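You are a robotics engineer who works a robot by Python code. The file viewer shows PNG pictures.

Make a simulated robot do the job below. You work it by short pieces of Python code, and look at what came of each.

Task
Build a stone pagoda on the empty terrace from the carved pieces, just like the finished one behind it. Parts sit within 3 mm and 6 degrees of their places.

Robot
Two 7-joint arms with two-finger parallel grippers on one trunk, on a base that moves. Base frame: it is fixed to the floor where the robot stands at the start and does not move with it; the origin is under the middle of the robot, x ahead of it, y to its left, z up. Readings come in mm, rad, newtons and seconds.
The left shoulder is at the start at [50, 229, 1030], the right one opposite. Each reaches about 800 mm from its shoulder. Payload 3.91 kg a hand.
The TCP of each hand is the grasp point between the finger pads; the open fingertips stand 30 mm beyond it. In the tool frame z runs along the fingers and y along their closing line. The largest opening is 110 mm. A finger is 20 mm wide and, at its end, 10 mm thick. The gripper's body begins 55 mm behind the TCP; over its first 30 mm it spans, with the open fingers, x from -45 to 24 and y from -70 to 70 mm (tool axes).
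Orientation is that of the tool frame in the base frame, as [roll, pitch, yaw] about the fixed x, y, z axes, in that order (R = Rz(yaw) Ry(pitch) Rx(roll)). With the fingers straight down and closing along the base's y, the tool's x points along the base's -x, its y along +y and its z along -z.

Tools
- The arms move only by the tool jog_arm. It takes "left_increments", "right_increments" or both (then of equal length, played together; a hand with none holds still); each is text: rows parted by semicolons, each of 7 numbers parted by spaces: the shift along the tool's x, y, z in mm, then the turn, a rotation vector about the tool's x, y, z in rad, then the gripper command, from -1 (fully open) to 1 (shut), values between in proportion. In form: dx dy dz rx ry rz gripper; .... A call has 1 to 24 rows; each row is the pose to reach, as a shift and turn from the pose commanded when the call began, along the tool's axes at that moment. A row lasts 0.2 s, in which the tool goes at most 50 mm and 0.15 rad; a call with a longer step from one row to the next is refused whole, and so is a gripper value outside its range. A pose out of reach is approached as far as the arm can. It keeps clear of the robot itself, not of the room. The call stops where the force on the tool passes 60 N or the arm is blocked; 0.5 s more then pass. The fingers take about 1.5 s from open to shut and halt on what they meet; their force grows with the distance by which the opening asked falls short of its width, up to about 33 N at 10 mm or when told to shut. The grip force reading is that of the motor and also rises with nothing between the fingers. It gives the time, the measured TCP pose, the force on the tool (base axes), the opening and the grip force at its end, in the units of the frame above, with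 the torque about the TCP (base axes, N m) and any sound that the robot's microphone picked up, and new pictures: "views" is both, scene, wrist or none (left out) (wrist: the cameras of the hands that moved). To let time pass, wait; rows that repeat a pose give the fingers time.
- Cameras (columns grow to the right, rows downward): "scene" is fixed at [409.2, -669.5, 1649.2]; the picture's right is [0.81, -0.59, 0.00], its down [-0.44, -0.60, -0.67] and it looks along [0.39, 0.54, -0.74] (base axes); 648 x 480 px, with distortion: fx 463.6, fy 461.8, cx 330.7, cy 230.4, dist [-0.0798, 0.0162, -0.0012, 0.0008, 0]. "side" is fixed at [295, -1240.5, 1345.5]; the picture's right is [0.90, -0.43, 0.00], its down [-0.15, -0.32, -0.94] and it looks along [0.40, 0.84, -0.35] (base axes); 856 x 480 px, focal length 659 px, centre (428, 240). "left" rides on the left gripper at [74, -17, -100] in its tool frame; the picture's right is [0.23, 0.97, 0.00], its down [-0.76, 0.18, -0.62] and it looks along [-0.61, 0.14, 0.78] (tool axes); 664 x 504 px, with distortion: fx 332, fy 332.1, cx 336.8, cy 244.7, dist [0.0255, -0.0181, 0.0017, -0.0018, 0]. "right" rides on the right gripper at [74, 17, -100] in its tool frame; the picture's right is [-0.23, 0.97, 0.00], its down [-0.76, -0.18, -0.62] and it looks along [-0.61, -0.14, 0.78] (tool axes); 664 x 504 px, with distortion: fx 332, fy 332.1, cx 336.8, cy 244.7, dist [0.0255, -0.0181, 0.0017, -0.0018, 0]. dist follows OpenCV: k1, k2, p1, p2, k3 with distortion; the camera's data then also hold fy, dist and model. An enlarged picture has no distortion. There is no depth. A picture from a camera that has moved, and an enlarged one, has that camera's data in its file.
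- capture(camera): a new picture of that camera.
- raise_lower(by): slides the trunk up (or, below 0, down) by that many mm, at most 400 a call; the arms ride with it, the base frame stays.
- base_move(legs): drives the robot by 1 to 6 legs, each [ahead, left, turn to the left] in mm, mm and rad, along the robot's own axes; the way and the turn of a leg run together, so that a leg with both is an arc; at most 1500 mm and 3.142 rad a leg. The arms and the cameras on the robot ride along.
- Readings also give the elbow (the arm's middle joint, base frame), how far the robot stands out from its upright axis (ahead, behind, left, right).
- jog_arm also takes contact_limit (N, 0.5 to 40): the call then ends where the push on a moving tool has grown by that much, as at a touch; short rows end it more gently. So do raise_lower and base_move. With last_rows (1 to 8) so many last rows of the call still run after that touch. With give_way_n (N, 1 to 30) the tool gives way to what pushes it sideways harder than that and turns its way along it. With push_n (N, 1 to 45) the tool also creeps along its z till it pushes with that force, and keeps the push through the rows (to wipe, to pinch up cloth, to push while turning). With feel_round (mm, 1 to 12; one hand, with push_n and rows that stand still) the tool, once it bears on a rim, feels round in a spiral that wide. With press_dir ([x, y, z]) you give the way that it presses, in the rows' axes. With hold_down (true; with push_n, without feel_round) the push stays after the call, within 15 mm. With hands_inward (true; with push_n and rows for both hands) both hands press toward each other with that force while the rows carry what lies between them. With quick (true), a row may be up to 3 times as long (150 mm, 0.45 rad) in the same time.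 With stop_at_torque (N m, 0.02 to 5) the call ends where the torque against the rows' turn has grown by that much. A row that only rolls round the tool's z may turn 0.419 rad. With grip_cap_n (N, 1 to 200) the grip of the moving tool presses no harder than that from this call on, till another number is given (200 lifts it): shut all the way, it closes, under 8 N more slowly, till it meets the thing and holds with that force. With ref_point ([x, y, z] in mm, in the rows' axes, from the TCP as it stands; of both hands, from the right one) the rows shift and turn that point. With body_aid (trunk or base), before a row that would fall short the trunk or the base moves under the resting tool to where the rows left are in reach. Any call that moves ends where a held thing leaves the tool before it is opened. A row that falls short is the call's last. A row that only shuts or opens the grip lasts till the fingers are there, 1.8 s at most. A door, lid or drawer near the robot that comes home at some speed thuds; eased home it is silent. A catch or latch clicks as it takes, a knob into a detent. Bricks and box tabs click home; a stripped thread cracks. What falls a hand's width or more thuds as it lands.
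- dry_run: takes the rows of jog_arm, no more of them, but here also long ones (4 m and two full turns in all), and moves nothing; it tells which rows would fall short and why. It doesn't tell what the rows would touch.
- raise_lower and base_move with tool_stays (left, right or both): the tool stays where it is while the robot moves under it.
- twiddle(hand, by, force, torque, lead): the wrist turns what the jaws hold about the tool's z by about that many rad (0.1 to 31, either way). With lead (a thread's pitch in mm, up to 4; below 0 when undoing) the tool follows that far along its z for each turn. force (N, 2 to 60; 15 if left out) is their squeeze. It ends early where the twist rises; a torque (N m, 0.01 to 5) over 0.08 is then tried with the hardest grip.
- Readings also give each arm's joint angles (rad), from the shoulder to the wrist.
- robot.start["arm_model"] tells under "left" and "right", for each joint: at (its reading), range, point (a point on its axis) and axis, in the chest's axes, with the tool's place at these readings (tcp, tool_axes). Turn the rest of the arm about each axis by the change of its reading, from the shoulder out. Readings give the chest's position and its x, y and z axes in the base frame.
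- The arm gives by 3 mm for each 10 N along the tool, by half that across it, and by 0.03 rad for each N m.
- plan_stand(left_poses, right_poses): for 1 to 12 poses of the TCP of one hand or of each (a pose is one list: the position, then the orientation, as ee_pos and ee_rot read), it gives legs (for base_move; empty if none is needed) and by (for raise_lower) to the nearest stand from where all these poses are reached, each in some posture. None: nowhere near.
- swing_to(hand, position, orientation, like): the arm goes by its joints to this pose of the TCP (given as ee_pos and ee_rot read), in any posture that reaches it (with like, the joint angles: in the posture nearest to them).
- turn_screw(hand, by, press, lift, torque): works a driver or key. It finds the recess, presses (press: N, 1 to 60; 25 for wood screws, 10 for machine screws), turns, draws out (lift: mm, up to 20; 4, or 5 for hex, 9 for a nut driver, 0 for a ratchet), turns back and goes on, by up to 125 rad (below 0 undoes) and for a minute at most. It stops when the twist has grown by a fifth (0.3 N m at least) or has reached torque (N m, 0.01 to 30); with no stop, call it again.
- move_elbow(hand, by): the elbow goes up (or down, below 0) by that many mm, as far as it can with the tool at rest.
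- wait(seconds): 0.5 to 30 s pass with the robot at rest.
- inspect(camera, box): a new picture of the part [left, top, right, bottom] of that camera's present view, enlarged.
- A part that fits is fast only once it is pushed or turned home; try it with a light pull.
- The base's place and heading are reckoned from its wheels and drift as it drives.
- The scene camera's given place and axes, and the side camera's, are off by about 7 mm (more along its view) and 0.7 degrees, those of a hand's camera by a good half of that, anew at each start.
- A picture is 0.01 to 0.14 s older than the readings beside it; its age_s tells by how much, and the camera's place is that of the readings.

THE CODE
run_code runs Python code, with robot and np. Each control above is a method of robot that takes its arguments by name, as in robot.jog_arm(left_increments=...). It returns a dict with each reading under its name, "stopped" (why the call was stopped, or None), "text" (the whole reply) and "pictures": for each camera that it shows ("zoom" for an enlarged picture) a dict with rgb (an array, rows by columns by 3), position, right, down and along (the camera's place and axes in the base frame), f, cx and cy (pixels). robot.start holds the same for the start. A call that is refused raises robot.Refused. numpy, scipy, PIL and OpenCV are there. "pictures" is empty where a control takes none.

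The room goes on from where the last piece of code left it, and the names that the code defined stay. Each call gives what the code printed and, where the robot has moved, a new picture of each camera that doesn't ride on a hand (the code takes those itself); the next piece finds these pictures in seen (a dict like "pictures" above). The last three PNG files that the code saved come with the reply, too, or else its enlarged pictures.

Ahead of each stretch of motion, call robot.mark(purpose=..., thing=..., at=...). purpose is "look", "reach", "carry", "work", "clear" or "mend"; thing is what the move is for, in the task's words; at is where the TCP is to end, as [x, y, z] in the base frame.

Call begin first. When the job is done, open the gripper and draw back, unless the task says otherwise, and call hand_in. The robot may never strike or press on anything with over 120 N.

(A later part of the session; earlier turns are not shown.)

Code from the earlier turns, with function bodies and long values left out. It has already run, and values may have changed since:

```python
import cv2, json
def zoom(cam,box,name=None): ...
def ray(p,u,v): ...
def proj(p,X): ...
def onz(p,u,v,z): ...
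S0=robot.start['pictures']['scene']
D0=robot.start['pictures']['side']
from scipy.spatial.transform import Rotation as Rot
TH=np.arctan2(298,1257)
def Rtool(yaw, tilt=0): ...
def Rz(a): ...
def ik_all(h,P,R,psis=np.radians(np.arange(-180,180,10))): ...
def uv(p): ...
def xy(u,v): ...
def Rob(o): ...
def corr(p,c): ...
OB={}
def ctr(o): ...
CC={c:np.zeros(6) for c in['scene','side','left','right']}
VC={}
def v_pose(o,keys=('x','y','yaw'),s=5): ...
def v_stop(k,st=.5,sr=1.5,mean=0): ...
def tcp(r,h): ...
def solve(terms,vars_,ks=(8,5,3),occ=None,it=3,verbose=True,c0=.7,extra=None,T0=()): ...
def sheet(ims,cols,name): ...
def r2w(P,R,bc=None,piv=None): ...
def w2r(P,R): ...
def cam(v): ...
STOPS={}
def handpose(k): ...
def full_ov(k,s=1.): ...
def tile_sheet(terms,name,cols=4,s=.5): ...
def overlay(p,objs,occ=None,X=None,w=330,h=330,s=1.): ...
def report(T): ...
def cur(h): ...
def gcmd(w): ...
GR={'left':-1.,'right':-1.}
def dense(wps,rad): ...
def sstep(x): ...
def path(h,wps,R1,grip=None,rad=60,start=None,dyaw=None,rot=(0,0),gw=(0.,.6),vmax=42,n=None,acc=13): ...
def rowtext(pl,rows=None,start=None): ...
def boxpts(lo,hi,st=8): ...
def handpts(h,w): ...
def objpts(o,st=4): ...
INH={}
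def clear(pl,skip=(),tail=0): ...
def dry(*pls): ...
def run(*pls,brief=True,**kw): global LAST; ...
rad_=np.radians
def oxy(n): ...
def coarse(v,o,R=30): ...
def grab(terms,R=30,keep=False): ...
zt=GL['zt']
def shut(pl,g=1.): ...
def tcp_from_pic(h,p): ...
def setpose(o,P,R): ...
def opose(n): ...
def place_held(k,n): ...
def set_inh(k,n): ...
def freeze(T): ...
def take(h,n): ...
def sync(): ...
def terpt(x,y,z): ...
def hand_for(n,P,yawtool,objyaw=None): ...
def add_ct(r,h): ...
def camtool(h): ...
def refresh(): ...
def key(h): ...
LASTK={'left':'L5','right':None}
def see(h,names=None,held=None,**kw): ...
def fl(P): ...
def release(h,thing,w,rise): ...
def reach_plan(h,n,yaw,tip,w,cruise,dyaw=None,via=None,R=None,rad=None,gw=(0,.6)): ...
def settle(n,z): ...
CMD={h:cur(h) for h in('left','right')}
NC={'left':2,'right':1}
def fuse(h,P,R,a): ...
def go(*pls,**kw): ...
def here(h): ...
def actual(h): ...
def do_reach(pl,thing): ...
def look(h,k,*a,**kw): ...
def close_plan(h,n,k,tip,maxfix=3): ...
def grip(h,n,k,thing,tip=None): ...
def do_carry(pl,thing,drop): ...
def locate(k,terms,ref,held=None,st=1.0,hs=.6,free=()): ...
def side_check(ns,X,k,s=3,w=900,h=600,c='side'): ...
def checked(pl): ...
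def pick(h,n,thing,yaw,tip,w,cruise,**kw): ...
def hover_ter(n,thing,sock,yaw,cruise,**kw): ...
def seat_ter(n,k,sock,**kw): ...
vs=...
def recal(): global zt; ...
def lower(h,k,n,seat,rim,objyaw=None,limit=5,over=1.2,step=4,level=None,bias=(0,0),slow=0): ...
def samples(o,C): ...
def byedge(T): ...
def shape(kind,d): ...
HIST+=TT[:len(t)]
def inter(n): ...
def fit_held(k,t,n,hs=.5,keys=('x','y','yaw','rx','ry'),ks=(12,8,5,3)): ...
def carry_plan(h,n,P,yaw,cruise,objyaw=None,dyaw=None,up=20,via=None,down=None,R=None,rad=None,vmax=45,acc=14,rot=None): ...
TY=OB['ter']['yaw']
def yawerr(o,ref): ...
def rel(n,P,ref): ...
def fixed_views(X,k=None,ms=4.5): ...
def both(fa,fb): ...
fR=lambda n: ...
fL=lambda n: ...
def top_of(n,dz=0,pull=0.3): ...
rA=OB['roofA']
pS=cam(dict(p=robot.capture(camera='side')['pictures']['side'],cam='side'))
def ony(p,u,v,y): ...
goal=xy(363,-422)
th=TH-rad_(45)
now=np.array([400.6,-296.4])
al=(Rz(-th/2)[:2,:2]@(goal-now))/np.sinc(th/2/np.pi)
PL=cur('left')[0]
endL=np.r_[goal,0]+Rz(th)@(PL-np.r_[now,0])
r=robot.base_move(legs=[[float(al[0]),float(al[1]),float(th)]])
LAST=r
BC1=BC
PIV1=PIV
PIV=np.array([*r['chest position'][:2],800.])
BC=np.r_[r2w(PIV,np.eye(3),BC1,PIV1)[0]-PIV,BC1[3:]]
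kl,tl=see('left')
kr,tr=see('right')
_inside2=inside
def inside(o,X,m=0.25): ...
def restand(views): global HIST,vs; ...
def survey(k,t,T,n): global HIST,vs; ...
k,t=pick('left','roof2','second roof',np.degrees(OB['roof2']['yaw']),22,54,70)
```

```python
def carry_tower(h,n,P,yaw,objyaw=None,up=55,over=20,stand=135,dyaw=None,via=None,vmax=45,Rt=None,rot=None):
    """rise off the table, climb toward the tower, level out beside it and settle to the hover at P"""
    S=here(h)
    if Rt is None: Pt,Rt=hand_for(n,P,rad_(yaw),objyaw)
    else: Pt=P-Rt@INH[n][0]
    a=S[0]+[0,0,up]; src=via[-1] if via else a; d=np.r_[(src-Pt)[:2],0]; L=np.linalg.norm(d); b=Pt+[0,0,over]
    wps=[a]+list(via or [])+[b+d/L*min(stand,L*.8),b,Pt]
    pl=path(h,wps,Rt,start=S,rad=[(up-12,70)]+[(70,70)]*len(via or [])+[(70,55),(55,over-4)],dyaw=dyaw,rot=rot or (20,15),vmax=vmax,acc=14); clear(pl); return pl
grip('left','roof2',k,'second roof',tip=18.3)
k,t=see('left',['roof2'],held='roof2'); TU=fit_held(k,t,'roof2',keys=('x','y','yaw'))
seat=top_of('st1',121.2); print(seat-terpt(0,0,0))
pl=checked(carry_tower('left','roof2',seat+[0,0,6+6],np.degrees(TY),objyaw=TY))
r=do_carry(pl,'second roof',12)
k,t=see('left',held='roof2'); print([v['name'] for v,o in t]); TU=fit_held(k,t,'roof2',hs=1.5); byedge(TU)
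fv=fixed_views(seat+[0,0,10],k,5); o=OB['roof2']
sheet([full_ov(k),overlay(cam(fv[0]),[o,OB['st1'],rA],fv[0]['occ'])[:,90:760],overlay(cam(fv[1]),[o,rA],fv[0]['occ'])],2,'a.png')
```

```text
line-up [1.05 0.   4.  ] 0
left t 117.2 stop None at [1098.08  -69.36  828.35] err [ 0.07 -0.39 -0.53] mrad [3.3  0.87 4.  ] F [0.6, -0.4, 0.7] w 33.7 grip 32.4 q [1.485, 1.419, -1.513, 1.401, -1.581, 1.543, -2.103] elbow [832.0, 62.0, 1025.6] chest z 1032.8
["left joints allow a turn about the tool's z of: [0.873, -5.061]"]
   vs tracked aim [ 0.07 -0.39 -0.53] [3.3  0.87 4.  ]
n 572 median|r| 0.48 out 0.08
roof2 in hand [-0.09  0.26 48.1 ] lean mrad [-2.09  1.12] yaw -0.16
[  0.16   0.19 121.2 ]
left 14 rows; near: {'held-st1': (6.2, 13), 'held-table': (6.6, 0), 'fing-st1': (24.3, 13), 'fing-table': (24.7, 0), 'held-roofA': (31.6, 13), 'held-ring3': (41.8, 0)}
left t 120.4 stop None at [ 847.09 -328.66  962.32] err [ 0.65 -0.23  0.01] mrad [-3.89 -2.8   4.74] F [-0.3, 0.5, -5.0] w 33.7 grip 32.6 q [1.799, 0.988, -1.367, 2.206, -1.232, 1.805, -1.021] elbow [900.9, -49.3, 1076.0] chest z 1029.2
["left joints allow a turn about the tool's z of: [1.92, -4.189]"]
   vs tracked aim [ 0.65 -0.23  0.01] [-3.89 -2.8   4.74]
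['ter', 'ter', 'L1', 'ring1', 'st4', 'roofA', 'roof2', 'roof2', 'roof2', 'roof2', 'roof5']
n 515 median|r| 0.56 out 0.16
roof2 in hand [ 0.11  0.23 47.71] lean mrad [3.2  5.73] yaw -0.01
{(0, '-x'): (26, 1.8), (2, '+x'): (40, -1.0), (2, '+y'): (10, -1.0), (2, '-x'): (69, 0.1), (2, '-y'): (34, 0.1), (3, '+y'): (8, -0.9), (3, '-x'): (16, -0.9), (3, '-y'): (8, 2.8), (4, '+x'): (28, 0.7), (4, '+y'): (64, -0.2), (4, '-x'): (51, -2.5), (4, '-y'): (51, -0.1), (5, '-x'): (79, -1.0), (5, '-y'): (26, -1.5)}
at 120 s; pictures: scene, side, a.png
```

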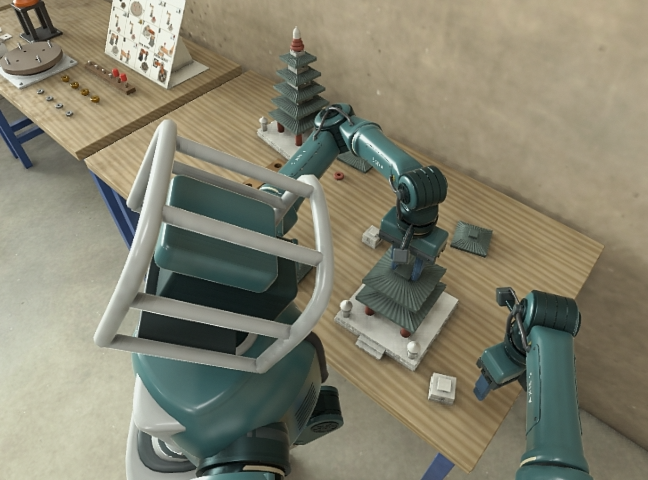

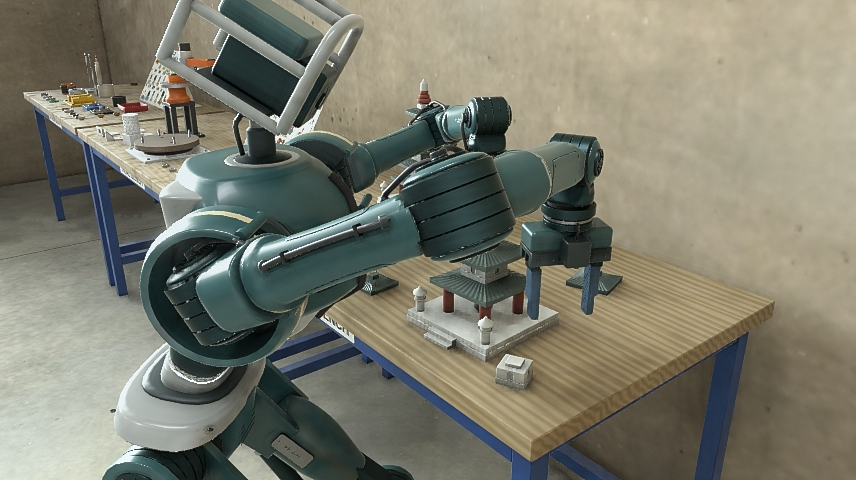

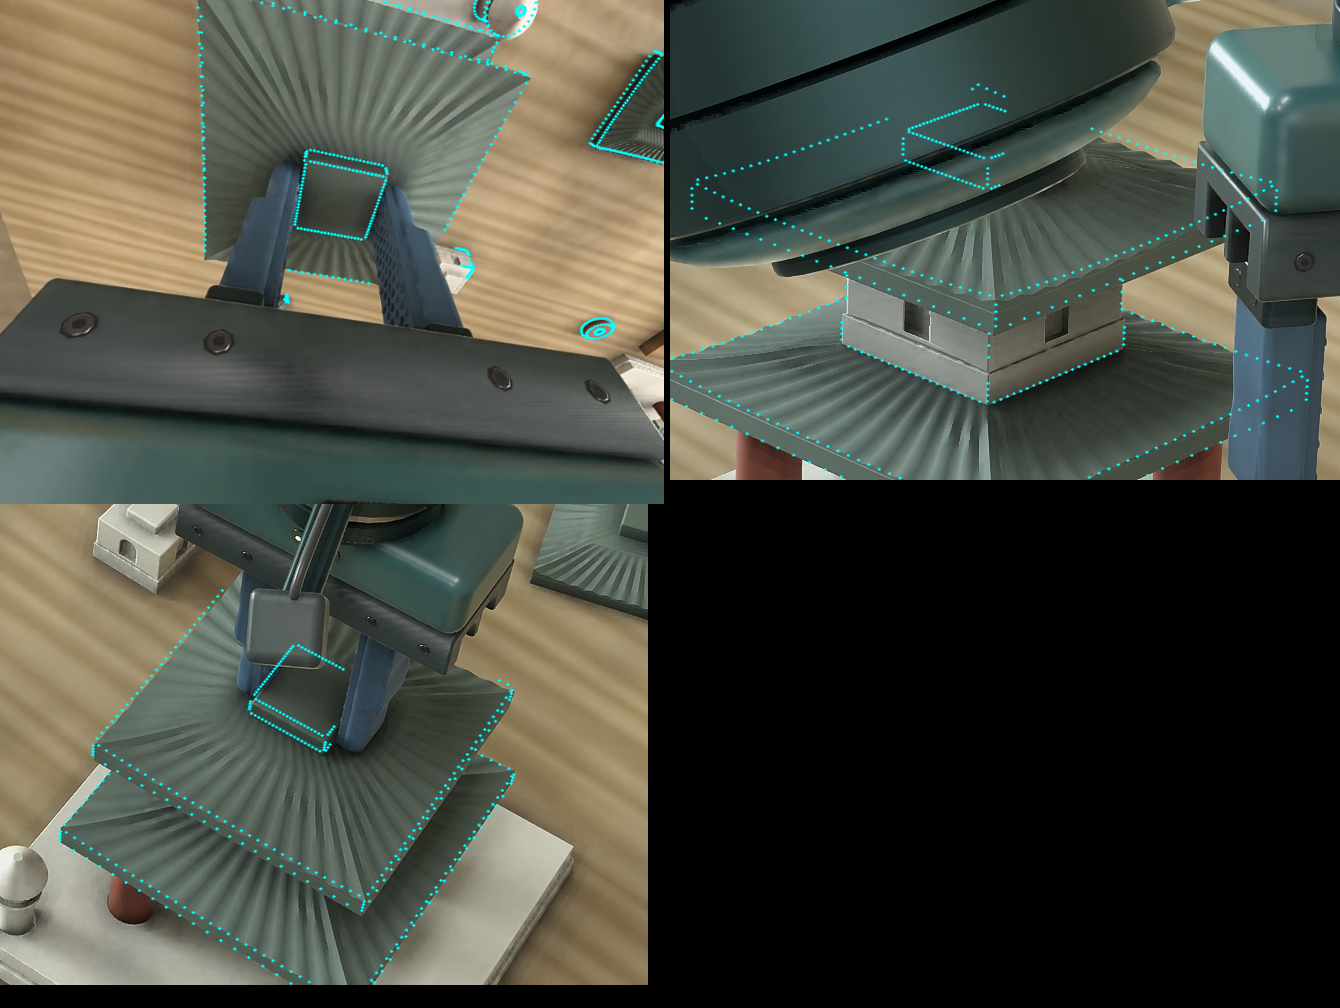

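```python
from matplotlib.path import Path as MPath
```

```text
Traceback (most recent call last):
  File "code67", line 2, in <module>
    from matplotlib.path import Path as MPath
ModuleNotFoundError: No module named 'matplotlib'
at 120 s; pictures: none, as the robot has not moved
```

```python
def mask(v,poly,keep=True):
    m=np.zeros(v['p']['rgb'].shape[:2],np.uint8); cv2.fillPoly(m,[np.array(poly,np.int32)],1); p=cam({a:b for a,b in v.items() if a!='okfn'})
    def f(P):
        q=proj(p,P).astype(int); ins=m[np.clip(q[:,1],0,m.shape[0]-1),np.clip(q[:,0],0,m.shape[1]-1)]>0; return ins if keep else ~ins
    v['okfn']=f
def joint(k,t,n,fv,P,ref,skipn=()):
    o=OB[n]; stat=[x for x in t if x[0]['name']!=n and x[0]['name'] not in skipn]; tu=[x for x in t if x[0]['name']==n]
    Ts=grab(stat,R=20); solve([],v_stop(k,.9,1.2),ks=(3,),T0=Ts,it=4,c0=2,verbose=False); TT,sd=solve(stat,v_stop(k,.9,1.2),ks=(5,3)); place_held(k,n)
    print('hand cam ',rel(n,P,ref),'stop',VC[k],sd[:3]); keep=dict(o)
    if fv:
        TU,sd=solve([(v,o) for v in fv],v_pose(o,('x','y','z'),1.5)+[(o,a,None,.004,lambda v,oo:oo is o) for a in('yaw','rx','ry')],ks=(8,5,3)); print('fixed    ',rel(n,P,ref),sd[:3])
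    TU,sd=solve([(v,o) for v in fv]+tu+stat,v_pose(o,('x','y','z','yaw','rx','ry'),1.5)+v_stop(k,.9,1.2),ks=(5,3)); print('joint    ',rel(n,P,ref),'stop',VC[k],sd[:3]); set_inh(k,n)
    print('vs aim',handpose(k)[0]-CMD[STOPS[k]['h']][0],1000*Rot.from_matrix(handpose(k)[1]@CMD[STOPS[k]['h']][1].T).as_rotvec())
    sheet([overlay(cam(v),[o],v['occ'],ctr(o),664,504,1.2) for v in fv]+[overlay(cam(v),[o],v['occ']) for v,_ in tu[:2]],2,'a.png')
mask(fv[0],[(255,280),(400,225),(530,170),(605,170),(605,480),(255,480)])
mask(fv[1],[(240,80),(335,80),(335,175),(240,175)],keep=False)
joint(k,t,'roof2',fv,seat+[0,0,6],OB['st1']['yaw'])
```

```text
ter [ 0.43  0.31  0.48 -0.82]; L1 [0.98 1.56 0.64 0.  ]; ring1 [1.62 2.5  0.38 0.  ]; st4 [ 1.85  2.41 -0.07 -0.24]; roofA [ 1.11 -0.03 -0.    0.09]; roof5 [ 1.11  1.97  0.58 -0.17]; 
n 332 median|r| 0.48 out 0.11
hand cam  [-1.27  0.03  6.4  -6.37 -8.16  6.92] stop [-0.86 -1.27 -1.22  0.21  0.57  0.83] [0.08 0.07 0.21]
n 348 median|r| 0.33 out 0.09
fixed     [-0.92  0.2   6.36 -6.56 -4.98  3.59] [0.16 0.11 0.14]
n 1220 median|r| 0.37 out 0.08
joint     [ -1.07   0.14   6.28 -10.07  -2.37   4.04] stop [-0.84 -1.28 -1.41  0.65  0.85  0.72] [0.05 0.05 0.07]
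roof2 in hand [-0.11  0.28 47.64] lean mrad [-3.27  8.07] yaw -0.17
vs aim [-1.34  0.34 -0.18] [-1.92 -0.6   2.47]
at 120 s; pictures: a.png
```

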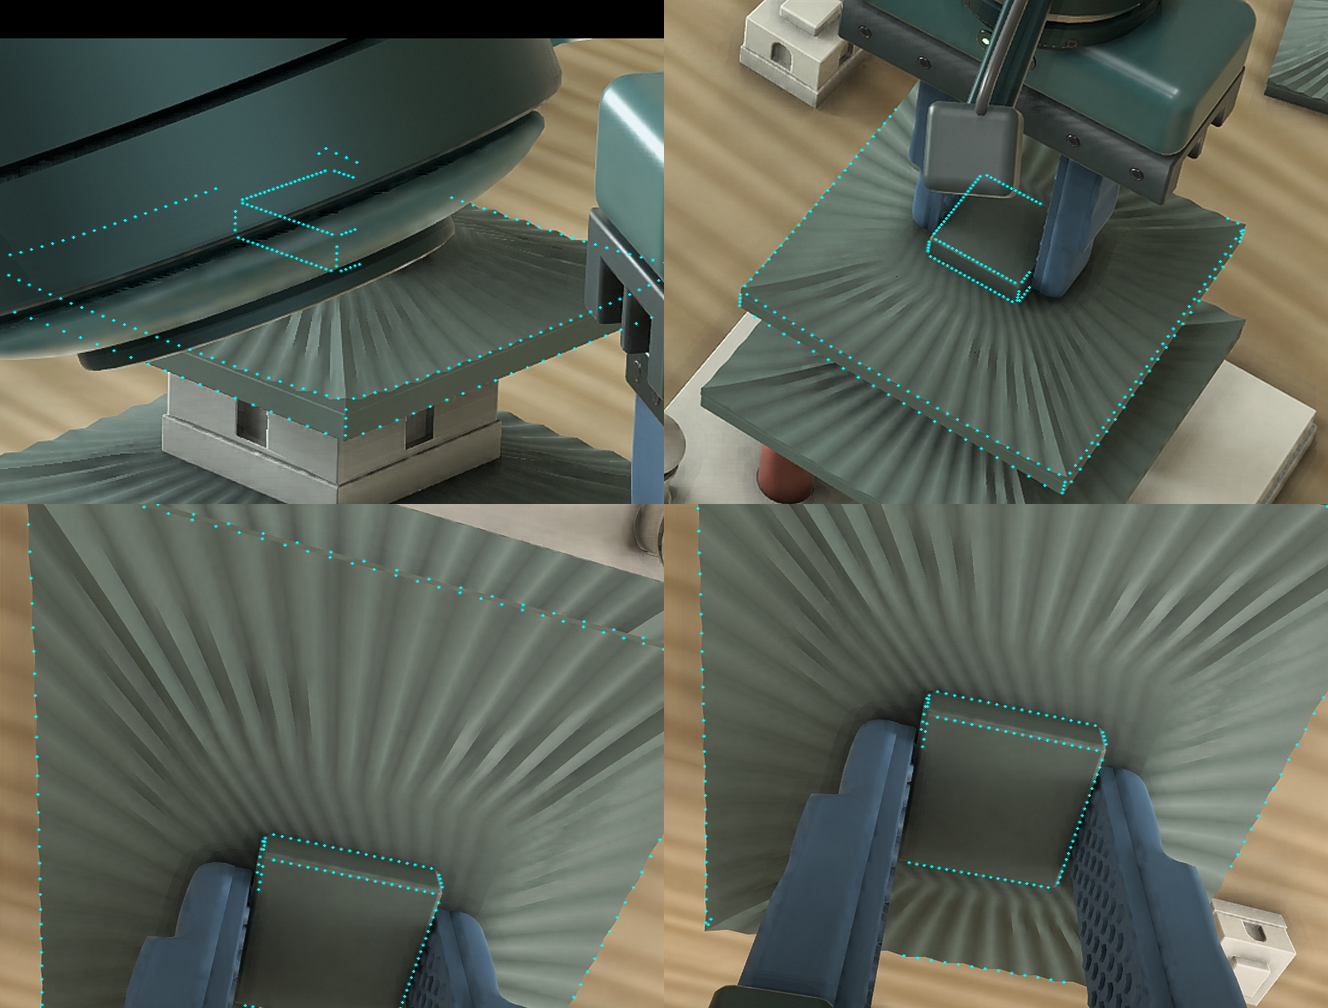

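```python
def after(h,n,P,ref,k,fvmask=None,use=(0,1),ms=5):
    o=OB[n]; o['x'],o['y'],o['z']=P; o['rx']=o['ry']=0.; fv=fixed_views(P+[0,0,10],k,ms)
    if fvmask: fvmask(fv)
    fv=[fv[i] for i in use]; return fv
r=lower('left',k,'roof2',seat,6.3,objyaw=OB['st1']['yaw'],limit=7,over=2.,step=2.5,level=False,bias=(-.25,-.25))
k,t=see('left',held='roof2'); fv=fixed_views(seat+[0,0,10],k,5)
mask(fv[0],[(200,280),(400,225),(530,170),(605,170),(605,480),(200,480)]); mask(fv[1],[(240,90),(335,90),(335,190),(240,190)],keep=False)
joint(k,t,'roof2',fv,seat,OB['st1']['yaw'])
```

```text
shift [  0.82  -0.39 -12.28] turn mrad [ 0.    0.   -4.04]
left t 122.0 stop None at [ 846.99 -328.15  949.32] err [0.89 0.4  1.47] mrad [ 1.48  1.43 -4.1 ] F [1.8, 2.5, 0.7] w 33.7 grip 33.4 q [1.77, 0.993, -1.381, 2.217, -1.265, 1.785, -1.033] elbow [903.3, -44.9, 1070.8] chest z 1029.3
["left joints allow a turn about the tool's z of: [1.92, -4.014]"]
   vs tracked aim [-0.45  0.71  1.29] [-0.43  0.83 -1.63]
ter [ 0.52  0.86 -0.2   0.13]; L1 [ 0.2   0.45 -0.35  0.  ]; ring1 [-0.08 -0.54  0.2   0.  ]; st4 [ 0.23  0.35 -0.24 -0.09]; roofA [-0.15  0.08 -0.01 -0.14]; roof5 [ 0.23  0.39  0.01 -0.1 ]; 
n 298 median|r| 0.48 out 0.1
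hand cam  [ 0.41 -0.39  0.03 -7.54 -0.83 -4.43] stop [ 0.03 -0.48  0.59 -0.44  0.81  0.47] [0.07 0.07 0.13]
n 401 median|r| 0.33 out 0.1
fixed     [ 0.33 -0.29 -0.42 -3.58 -2.25 -5.43] [0.14 0.11 0.11]
n 1242 median|r| 0.38 out 0.11
joint     [ 0.31 -0.3  -0.47 -5.94 -0.8  -4.74] stop [-0.09 -0.4   0.14  0.33  0.37  0.16] [0.05 0.05 0.07]
roof2 in hand [-0.11  0.27 47.69] lean mrad [-3.48  7.15] yaw -0.17
vs aim [-0.73  0.12  1.41] [ 1.4   0.43 -2.27]
at 122 s; pictures: scene, side, a.png
```

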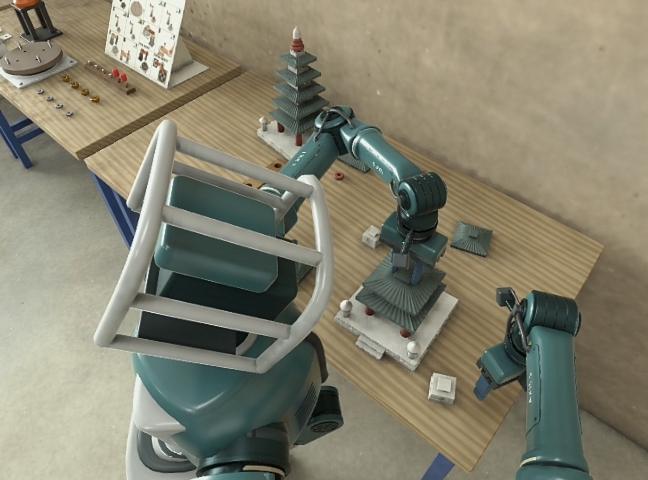

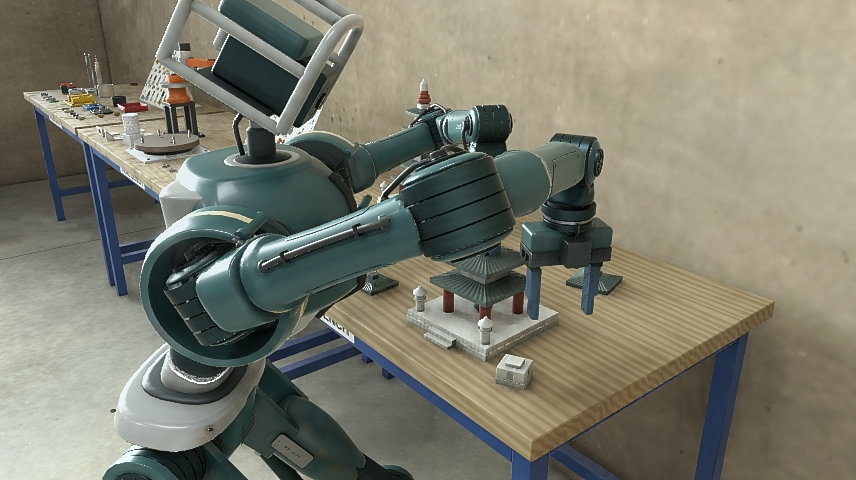

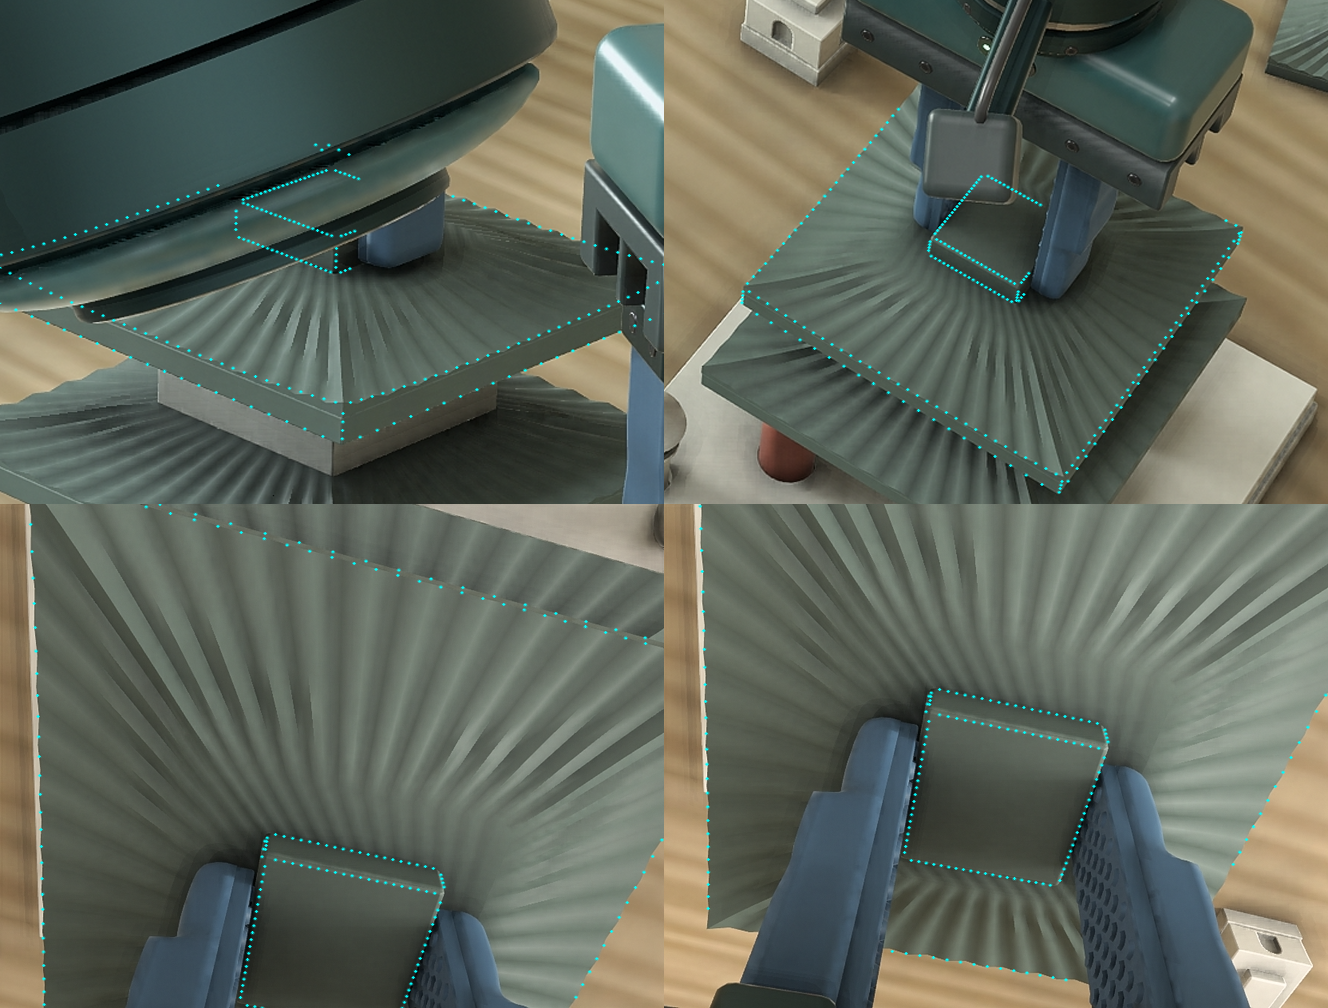

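```python
release('left','second roof',52,22); settle('roof2',zt+121.0)
def chest():
    return np.array(LAST['chest position']),np.array(LAST['chest axes']).T
print(LAST['chest axes'],chest()[1])
def iks(h,P,R,dz=0,show=True,base=None):
    P,R=w2r(P,R); c,A=chest()
    if A[1,0]*LAST['robot x, y, heading'][2]<0: A=A.T
    if base is not None: c=np.array([base[0],base[1],c[2]]); A=Rz(base[2])
    sol=[s for s in ik_all(h,A.T@(P-c-[0,0,dz]),A.T@R) if s[1][5]>0 and s[1][0]>0]
    if show:
        for ps,q,mg in sol: print('  psi',round(np.degrees(ps)),q,round(mg,2))
    return sol
for dz in(0,100,200):
  for yaw in(18.6,108.6):
    print('st2',dz,yaw); s=iks('left',np.r_[oxy('st2'),zt+33],Rtool(rad_(yaw)),dz,False); print('  ',[(round(np.degrees(a)),round(m,2)) for a,q,m in s]); 
    if s: print('  ',max(s,key=lambda x:x[2])[1])
pl=reach_plan('left','st2',108.6,12,72,175,dyaw=rad_(92)); dry(pl)
```

```text
left t 123.8 stop None at [ 845.18 -327.77  971.22] err [-2.26  1.1   1.19] mrad [-3.31 -0.03 -1.64] F [-0.7, -0.4, 0.1] w 51.7 grip 0.1 q [1.806, 0.981, -1.347, 2.194, -1.213, 1.824, -1.028] elbow [901.3, -45.2, 1077.3] chest z 1029.2
["left joints allow a turn about the tool's z of: [1.92, -4.189]"]
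   vs tracked aim [-2.26  1.1   1.19] [-3.31 -0.03 -1.64]
[[0.85, -0.5268, 0.0], [0.5268, 0.85, 0.0], [0.0, 0.0, 1.0]] [[ 0.85  0.53  0.  ]
 [-0.53  0.85  0.  ]
 [ 0.    0.    1.  ]]
st2 0 18.6
   [(-110, np.float64(0.09)), (-100, np.float64(0.09)), (-90, np.float64(0.09)), (-80, np.float64(0.09)), (-70, np.float64(0.09)), (-60, np.float64(0.09)), (-50, np.float64(0.09)), (-40, np.float64(0.09)), (-30, np.float64(0.09)), (-20, np.float64(0.04))]
   [1.13 0.61 1.8  2.42 1.78 1.87 0.97]
st2 0 108.6
   [(-110, np.float64(0.09)), (-100, np.float64(0.09)), (-90, np.float64(0.09)), (-80, np.float64(0.09)), (-70, np.float64(0.09)), (-60, np.float64(0.09)), (-50, np.float64(0.09)), (-40, np.float64(0.09)), (-30, np.float64(0.09)), (-20, np.float64(0.04))]
   [1.13 0.61 1.8  2.42 1.78 1.87 2.54]
st2 100 18.6
   [(-130, np.float64(0.06)), (-120, np.float64(0.18)), (-110, np.float64(0.19)), (-100, np.float64(0.19)), (-90, np.float64(0.19)), (-80, np.float64(0.19)), (-70, np.float64(0.19)), (-60, np.float64(0.19)), (-50, np.float64(0.19)), (-40, np.float64(0.19)), (-30, np.float64(0.19)), (-10, np.float64(0.19)), (10, np.float64(0.19)), (20, np.float64(0.13)), (30, np.float64(0.05))]
   [1.01 0.49 2.17 2.32 2.13 1.69 1.1 ]
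st2 100 108.6
   [(-130, np.float64(0.06)), (-120, np.float64(0.18)), (-110, np.float64(0.19)), (-100, np.float64(0.19)), (-90, np.float64(0.19)), (-80, np.float64(0.19)), (-70, np.float64(0.19)), (-60, np.float64(0.19)), (-50, np.float64(0.19)), (-40, np.float64(0.19)), (-30, np.float64(0.19)), (-10, np.float64(0.19)), (10, np.float64(0.19)), (20, np.float64(0.13)), (30, np.float64(0.05))]
   [1.01 0.49 2.17 2.32 2.13 1.69 2.67]
st2 200 18.6
   [(-150, np.float64(0.12)), (-140, np.float64(0.23)), (-130, np.float64(0.25)), (-120, np.float64(0.18)), (-110, np.float64(0.13)), (-100, np.float64(0.09)), (-90, np.float64(0.06)), (-80, np.float64(0.04)), (-70, np.float64(0.05)), (-60, np.float64(0.08)), (-50, np.float64(0.17)), (-40, np.float64(0.34)), (-30, np.float64(0.41)), (-10, np.float64(0.21)), (10, np.float64(0.11)), (20, np.float64(0.06)), (30, np.float64(0.04)), (40, np.float64(0.05)), (50, np.float64(0.0))]
   [2.44 1.3  1.9  2.1  2.22 0.49 0.26]
st2 200 108.6
   [(-130, np.float64(0.01)), (-120, np.float64(0.13)), (-110, np.float64(0.13)), (-100, np.float64(0.09)), (-90, np.float64(0.06)), (-80, np.float64(0.04)), (-70, np.float64(0.05)), (-60, np.float64(0.08)), (-50, np.float64(0.17)), (-40, np.float64(0.34)), (-30, np.float64(0.41)), (-10, np.float64(0.21)), (10, np.float64(0.11)), (20, np.float64(0.06)), (30, np.float64(0.04)), (40, np.float64(0.05)), (50, np.float64(0.0))]
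   [2.44 1.3  1.9  2.1  2.22 0.49 1.83]
left 20 rows; near: {'fing-st2': (10.4, 19), 'fing-table': (12.0, 19), 'fing-roof2': (20.9, 0), 'fing-st1': (39.6, 0)}
left hand would fall short: row 7, 8, 9, 10, 11, 12, 13, 14, 15, 16, 17, 18, 19, 20 (row 7: joint 4, 6 at its end (1 is at the shoulder); short by 6.0 mm and 0.035 rad; another posture of the arm reaches the last pose; with body_aid the robot looks for a place from which the rows are in reach)
at 124 s; pictures: scene, side
```

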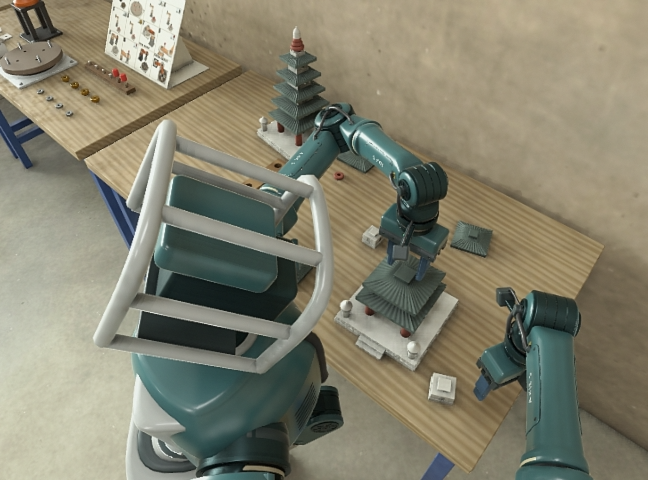

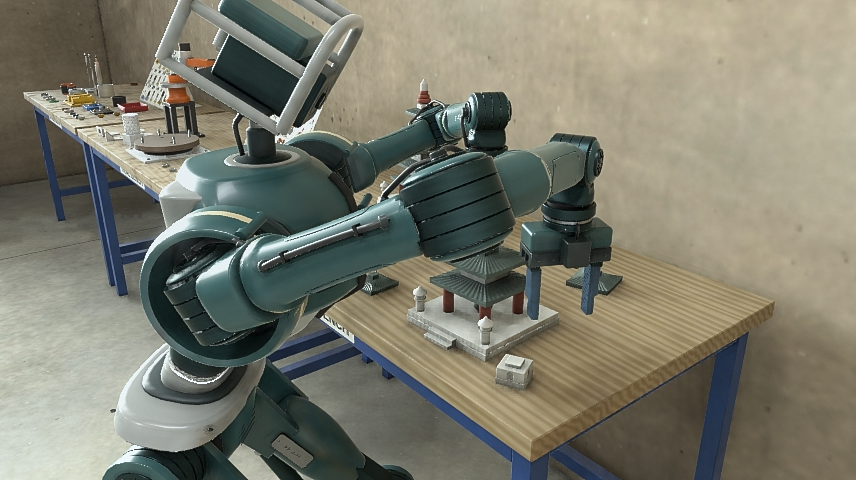

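```python
def turn(legs,purpose,thing,h='left',**kw):
    global LAST,BC,PIV
    a,l,th=legs[0]; hd=LAST['robot x, y, heading'][2]; c=np.r_[LAST['chest position'][:2],0]; d=Rz(hd+th/2)@[a,l,0]*np.sinc(th/2/np.pi)
    robot.mark(purpose=purpose,thing=thing,at=fl(c+d+Rz(th)@(tcp(LAST,h)[0]-c)))
    r=robot.base_move(legs=legs,**kw); LAST=r
    print({k_:r[k_] for k_ in('t','stopped','left_ee_pos','right_ee_pos','right_joint angles','right_elbow','robot x, y, heading','chest position','left_contact_force','left_gripper_width')})
    b,p=BC,PIV; PIV=np.array([*r['chest position'][:2],800.]); BC=np.r_[r2w(PIV,np.eye(3),b,p)[0]-PIV,b[3:]]
    for hh in('left','right'): CMD[hh]=cur(hh); NC[hh]=1; LASTK[hh]=None
    return r
turn([[0,0,0.606]],'reach','second storey',tool_stays='right')
kl,tl=see('left'); kr,tr=see('right'); print([v['name'] for v,o in tl],[v['name'] for v,o in tr])
restand([(kl,tl),(kr,tr)])
sheet([full_ov(kl),full_ov(kr)],2,'a.png')
pl=reach_plan('left','st2',np.degrees(OB['st2']['yaw']),10,74,100); dry(pl)
```

```text
{'t': 129.1, 'stopped': None, 'left_ee_pos': [778.5, -108.7, 970.8], 'right_ee_pos': [814.8, -594.6, 955.4], 'right_joint angles': [2.307, 1.197, -1.991, 2.166, -1.21, 1.646, -0.332], 'right_elbow': [629.2, -833.6, 1113.1], 'robot x, y, heading': [455.7, -333.2, 0.052], 'chest position': [454.8, -331.1, 1031.7], 'left_contact_force': [0.1, 0.3, 0.7], 'left_gripper_width': 51.7}
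['mast', 'ring1', 'st2', 'st4', 'roof5'] ['st3']
mast [ 0.29 -0.18 -0.5   0.4 ]; ring1 [-0.15 -1.43  0.06  0.  ]; st2 [ 0.34 -1.16  0.5   0.48]; st4 [0.06 0.31 0.56 0.08]; roof5 [ 0.54 -0.19  0.04  0.13]; 
st3 [ 0.72 -0.54  0.28  0.2 ]; 
n 1011 median|r| 0.45 out 0.1
n 1016 median|r| 0.44 out 0.08
L38 mast 131 0.29 0.08 | L38 ring1 25 1.26 0.32 | L38 st2 231 0.73 0.21 | L38 st4 235 0.63 0.12 | L38 roof5 281 0.35 0.03 | R39 st3 113 0.48 0.06 | 
BC [-1.85  4.26 -0.18  0.71 -0.33  2.39] [0.51 0.58 0.26 0.37 0.37 0.86] [array([-0.35, -0.28,  0.24,  0.28,  0.36, -0.16]), array([ 0.35,  0.28, -0.14,  0.35,  0.4 , -0.2 ])]
left 11 rows; near: {'fing-table': (10.0, 10), 'fing-st2': (11.0, 10), 'fing-rack': (22.0, 10), 'fing-mast': (34.8, 10)}
every row is in reach
at 129 s; pictures: scene, side, a.png
```

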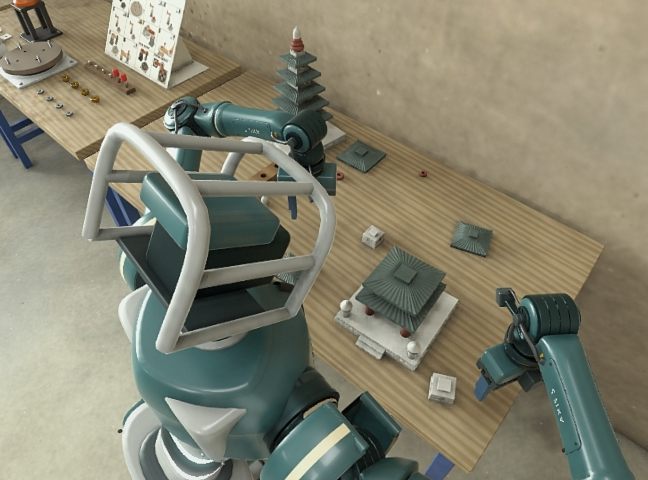

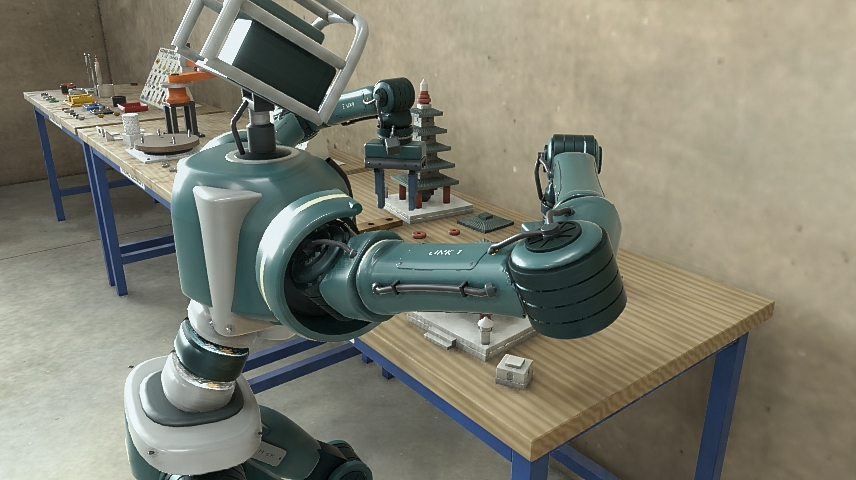

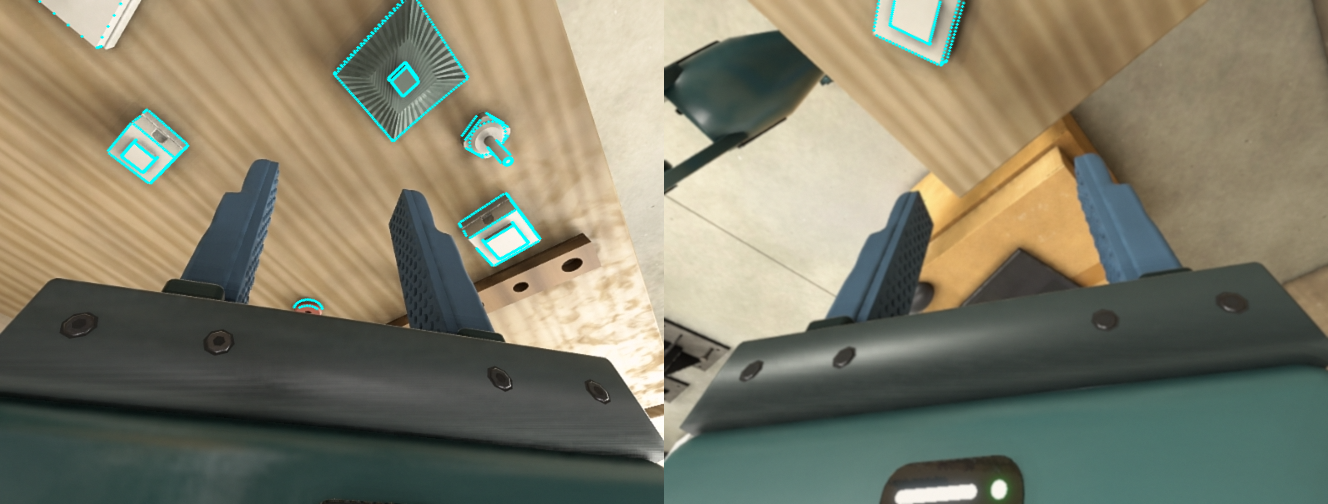

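```python
k,t=pick('left','st2','second storey',np.degrees(OB['st2']['yaw']),8,74,100)
tile_sheet(t,'b.png',3,.66)
grip('left','st2',k,'second storey',tip=3.5)
k,t=see('left',['st2'],held='st2'); TU=fit_held(k,t,'st2',keys=('x','y','yaw')); byedge(TU); k0=k
S=here('left'); pl=path('left',[S[0]+[0,0,62]],S[1],start=S); clear(pl)
robot.mark(purpose='carry',thing='second storey',at=fl(S[0]+[0,0,62])); go(pl)
k,t=see('left',['st2'],held='st2'); TU=fit_held(k,t,'st2',hs=2); byedge(TU)
sheet([STOPS[q]['full']['rgb'][60:320,180:500].repeat(2,0).repeat(2,1) for q in(k0,k)],2,'a.png')
```

```text
left 11 rows; near: {'fing-table': (8.0, 10), 'fing-st2': (11.0, 10), 'fing-rack': (20.4, 10), 'fing-mast': (33.5, 10)}
left t 131.6 stop None at [684.57  83.4  818.18] err [ 0.85 -0.13 -0.83] mrad [-0.8  -0.83  0.69] F [-0.3, -0.2, -0.2] w 73.7 grip 0.1 q [1.48, 1.84, -1.59, 2.375, -1.628, 1.478, -2.335] elbow [411.1, 203.3, 1036.7] chest z 1031.4
["left joints allow a turn about the tool's z of: [0.524, -5.236]"]
   vs tracked aim [ 0.85 -0.13 -0.83] [-0.8  -0.83  0.69]
mast [ 0.11  1.47 -0.11  0.21]; st2 [0.04 1.63 0.56 0.2 ]; 
n 270 median|r| 0.41 out 0.1
stop [-0.01 -1.51 -0.42 -0.61 -0.72  0.05]
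{(0, '+x'): (20, -0.2), (0, '+y'): (20, 0.2), (0, '-x'): (20, -0.1), (0, '-y'): (20, 0.5), (2, '-x'): (20, -0.4), (4, '+x'): (17, -1.9), (4, '+y'): (20, -0.9), (4, '-x'): (20, 0.3), (4, '-y'): (19, -2.3), (5, '-y'): (8, -0.8)}
st2 in hand [ 0.23  0.94 37.  ] lean mrad [ 0.48 -2.5 ] yaw 0.22
line-up [0.   0.93 3.5 ] 0
left t 132.9 stop None at [683.37  83.9  815.68] err [-0.48 -0.45  0.59] mrad [-2.3  -1.05  0.35] F [0.3, 0.4, -0.7] w 52.2 grip 32.5 q [1.473, 1.845, -1.597, 2.375, -1.635, 1.466, -2.34] elbow [412.0, 204.2, 1034.5] chest z 1031.4
["left joints allow a turn about the tool's z of: [0.524, -5.236]"]
   vs tracked aim [-0.48 -0.45  0.59] [-2.3  -1.05  0.35]
n 200 median|r| 0.34 out 0.11
st2 in hand [-0.67  0.1  33.64] lean mrad [ 0.48 -2.5 ] yaw 0.04
{(0, '+x'): (20, 0.2), (0, '+y'): (17, 0.1), (0, '-x'): (20, 0.1), (0, '-y'): (18, 1.2), (2, '-x'): (20, -0.1), (4, '+x'): (16, -0.5), (4, '+y'): (20, -0.9), (4, '-x'): (20, -0.2), (4, '-y'): (20, -1.6)}
left 5 rows; near: {'held-table': (6.7, 0), 'fing-table': (10.3, 0), 'fing-rack': (29.4, 0), 'held-rack': (40.7, 0.5), 'fing-mast': (42.7, 0)}
left t 134.4 stop None at [683.94  84.36 877.78] err [0.26 0.16 0.49] mrad [-2.17  1.2   1.23] F [-0.6, 0.2, -2.0] w 52.2 grip 33.1 q [1.58, 1.843, -1.417, 2.367, -1.454, 1.684, -2.342] elbow [412.9, 200.1, 1028.1] chest z 1029.2
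["left joints allow a turn about the tool's z of: [0.524, -5.236]"]
   vs tracked aim [0.26 0.16 0.49] [-2.17  1.2   1.23]
n 196 median|r| 0.42 out 0.12
st2 in hand [-0.72  0.4  33.88] lean mrad [ -1.14 -14.44] yaw 0.24
{(0, '+x'): (20, -0.0), (0, '+y'): (16, 0.1), (0, '-x'): (20, -0.1), (0, '-y'): (18, 1.0), (2, '-x'): (20, -0.1), (4, '+x'): (14, -1.2), (4, '+y'): (19, -1.7), (4, '-x'): (20, -0.1), (4, '-y'): (20, -0.7)}
at 134 s; pictures: scene, side, b.png, a.png
```

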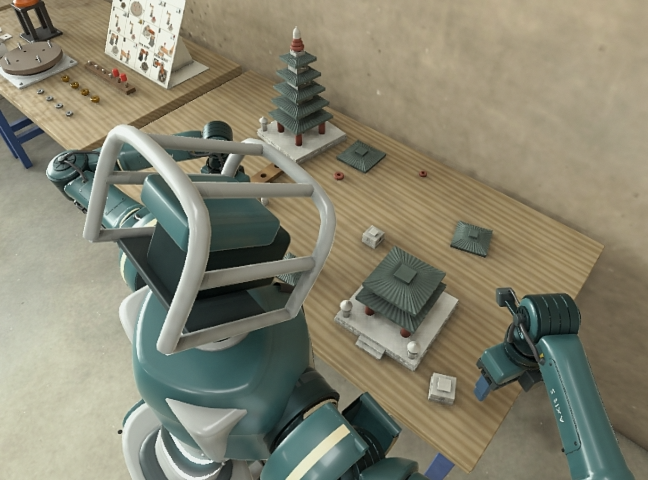

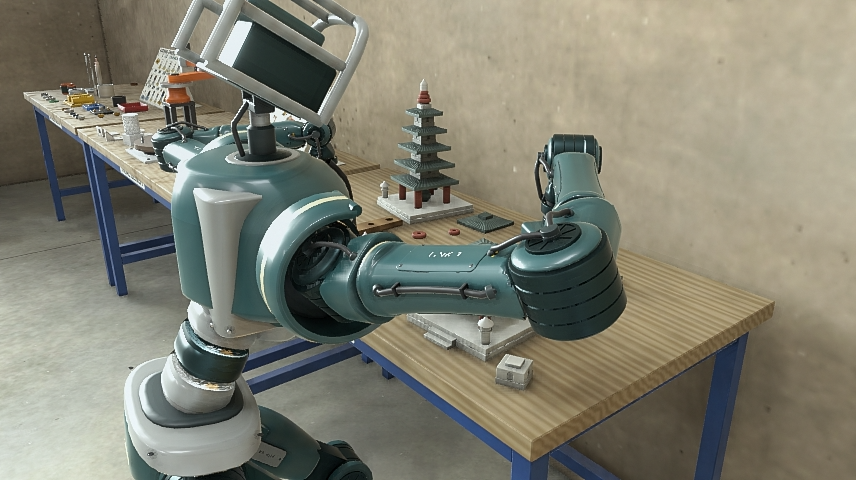

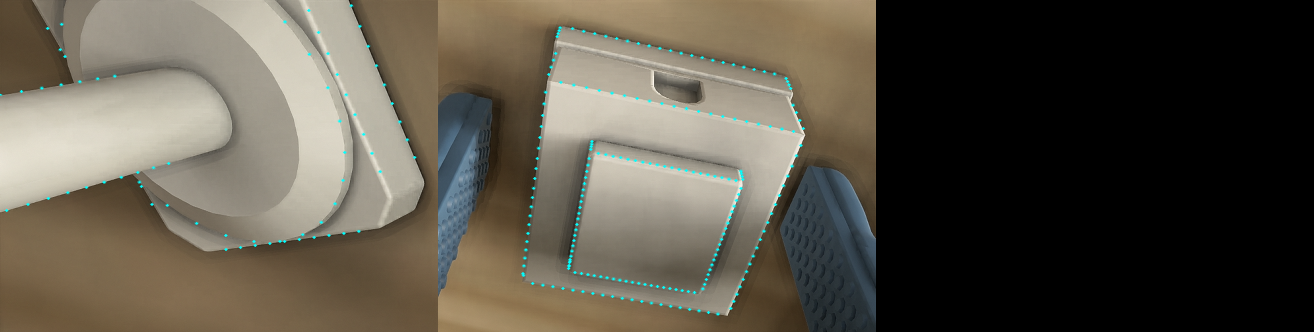

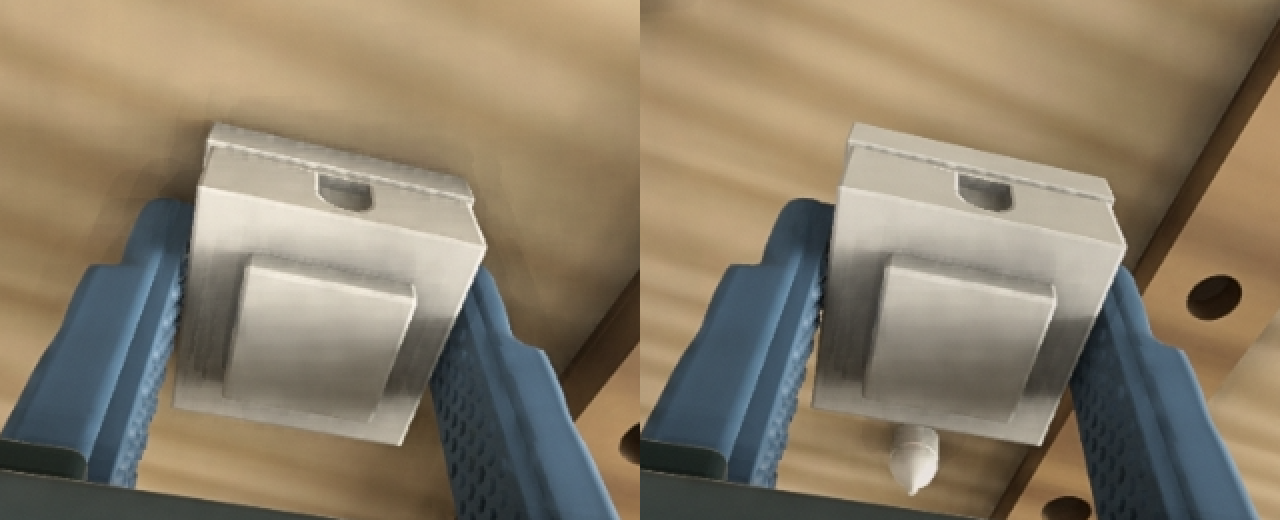

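```python
place_held(k0,'st2'); TU=fit_held(k0,STOPS[k0]['terms'],'st2',keys=('x','y','yaw')); 
OB['st2']['rx']=OB['st2']['ry']=0.; TU,sd=solve(STOPS[k0]['terms'],v_pose(OB['st2'],('x','y','z','yaw'),1),ks=(5,3)); set_inh(k0,'st2')
turn([[0,0,-0.606]],'carry','second storey',tool_stays='right')
kl,tl=see('left',held='st2'); kr,tr=see('right'); print([v['name'] for v,o in tl],[v['name'] for v,o in tr])
restand([(kl,[x for x in tl if x[0]['name']!='st2']),(kr,tr)])
TU=fit_held(kl,tl,'st2',hs=2,keys=('x','y','yaw'))
sheet([full_ov(kl),STOPS[k0]['full']['rgb']],2,'a.png')
seat=top_of('roof2',138.3); print(seat-terpt(0,0,0))
pl=carry_tower('left','st2',seat+[0,0,9+5],np.degrees(TY),objyaw=TY,up=40,stand=120,rot=(5,15)); dry(pl)
```

```text
n 197 median|r| 0.33 out 0.13
st2 in hand [-0.69  0.35 33.77] lean mrad [ -1.14 -14.44] yaw 0.29
n 200 median|r| 0.35 out 0.14
st2 in hand [-0.69  0.15 33.71] lean mrad [ 0.2  -2.39] yaw 0.02
{'t': 139.6, 'stopped': None, 'left_ee_pos': [880.9, -126.4, 877.2], 'right_ee_pos': [813.5, -596.3, 955.5], 'right_joint angles': [2.049, 0.321, -1.826, 1.597, -1.117, 1.468, -0.668], 'right_elbow': [560.1, -760.9, 1163.7], 'robot x, y, heading': [454.0, -329.7, -0.563], 'chest position': [454.0, -330.4, 1031.1], 'left_contact_force': [-0.2, -0.3, -2.4], 'left_gripper_width': 52.2}
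['ter', 'ter', 'p3', 'ring2', 'st2', 'roofA', 'roof3'] ['st3']
ter [ 0.64  1.07 -0.69  0.07]; p3 [ 1.54  0.63 -0.    0.  ]; ring2 [-0.12 -0.32  0.04  0.  ]; roofA [-0.3   2.61  0.14  0.19]; roof3 [ 0.42 -0.08 -0.07 -0.33]; 
st3 [-1.54 -0.13 -0.44 -0.04]; 
n 352 median|r| 0.55 out 0.14
n 355 median|r| 0.6 out 0.12
L43 ter 32 1.23 0.25 | L43 ter 41 1.02 0.22 | L43 p3 31 0.2 0.0 | L43 ring2 84 0.67 0.14 | L43 roofA 7 0.78 0.29 | L43 roof3 51 1.27 0.37 | R44 st3 109 0.3 0.08 | 
BC [-1.73  3.89  0.3   0.29 -0.19  2.57] [0.5  0.63 0.26 0.38 0.37 0.91] [array([-1.36, -0.39,  1.26, -1.61,  0.93, -1.06]), array([ 1.35,  0.39, -0.15,  0.25, -0.04, -0.15])]
n 192 median|r| 0.83 out 0.14
st2 in hand [-0.58  0.03 33.36] lean mrad [ 0.2  -2.39] yaw -0.35
[  0.17  -0.04 138.3 ]
left 10 rows; near: {'held-roof2': (5.6, 9), 'fing-roof2': (13.5, 9), 'held-st1': (25.3, 9), 'fing-st1': (29.8, 9), 'held-st4': (44.6, 0)}
every row is in reach
at 140 s; pictures: scene, side, a.png
```

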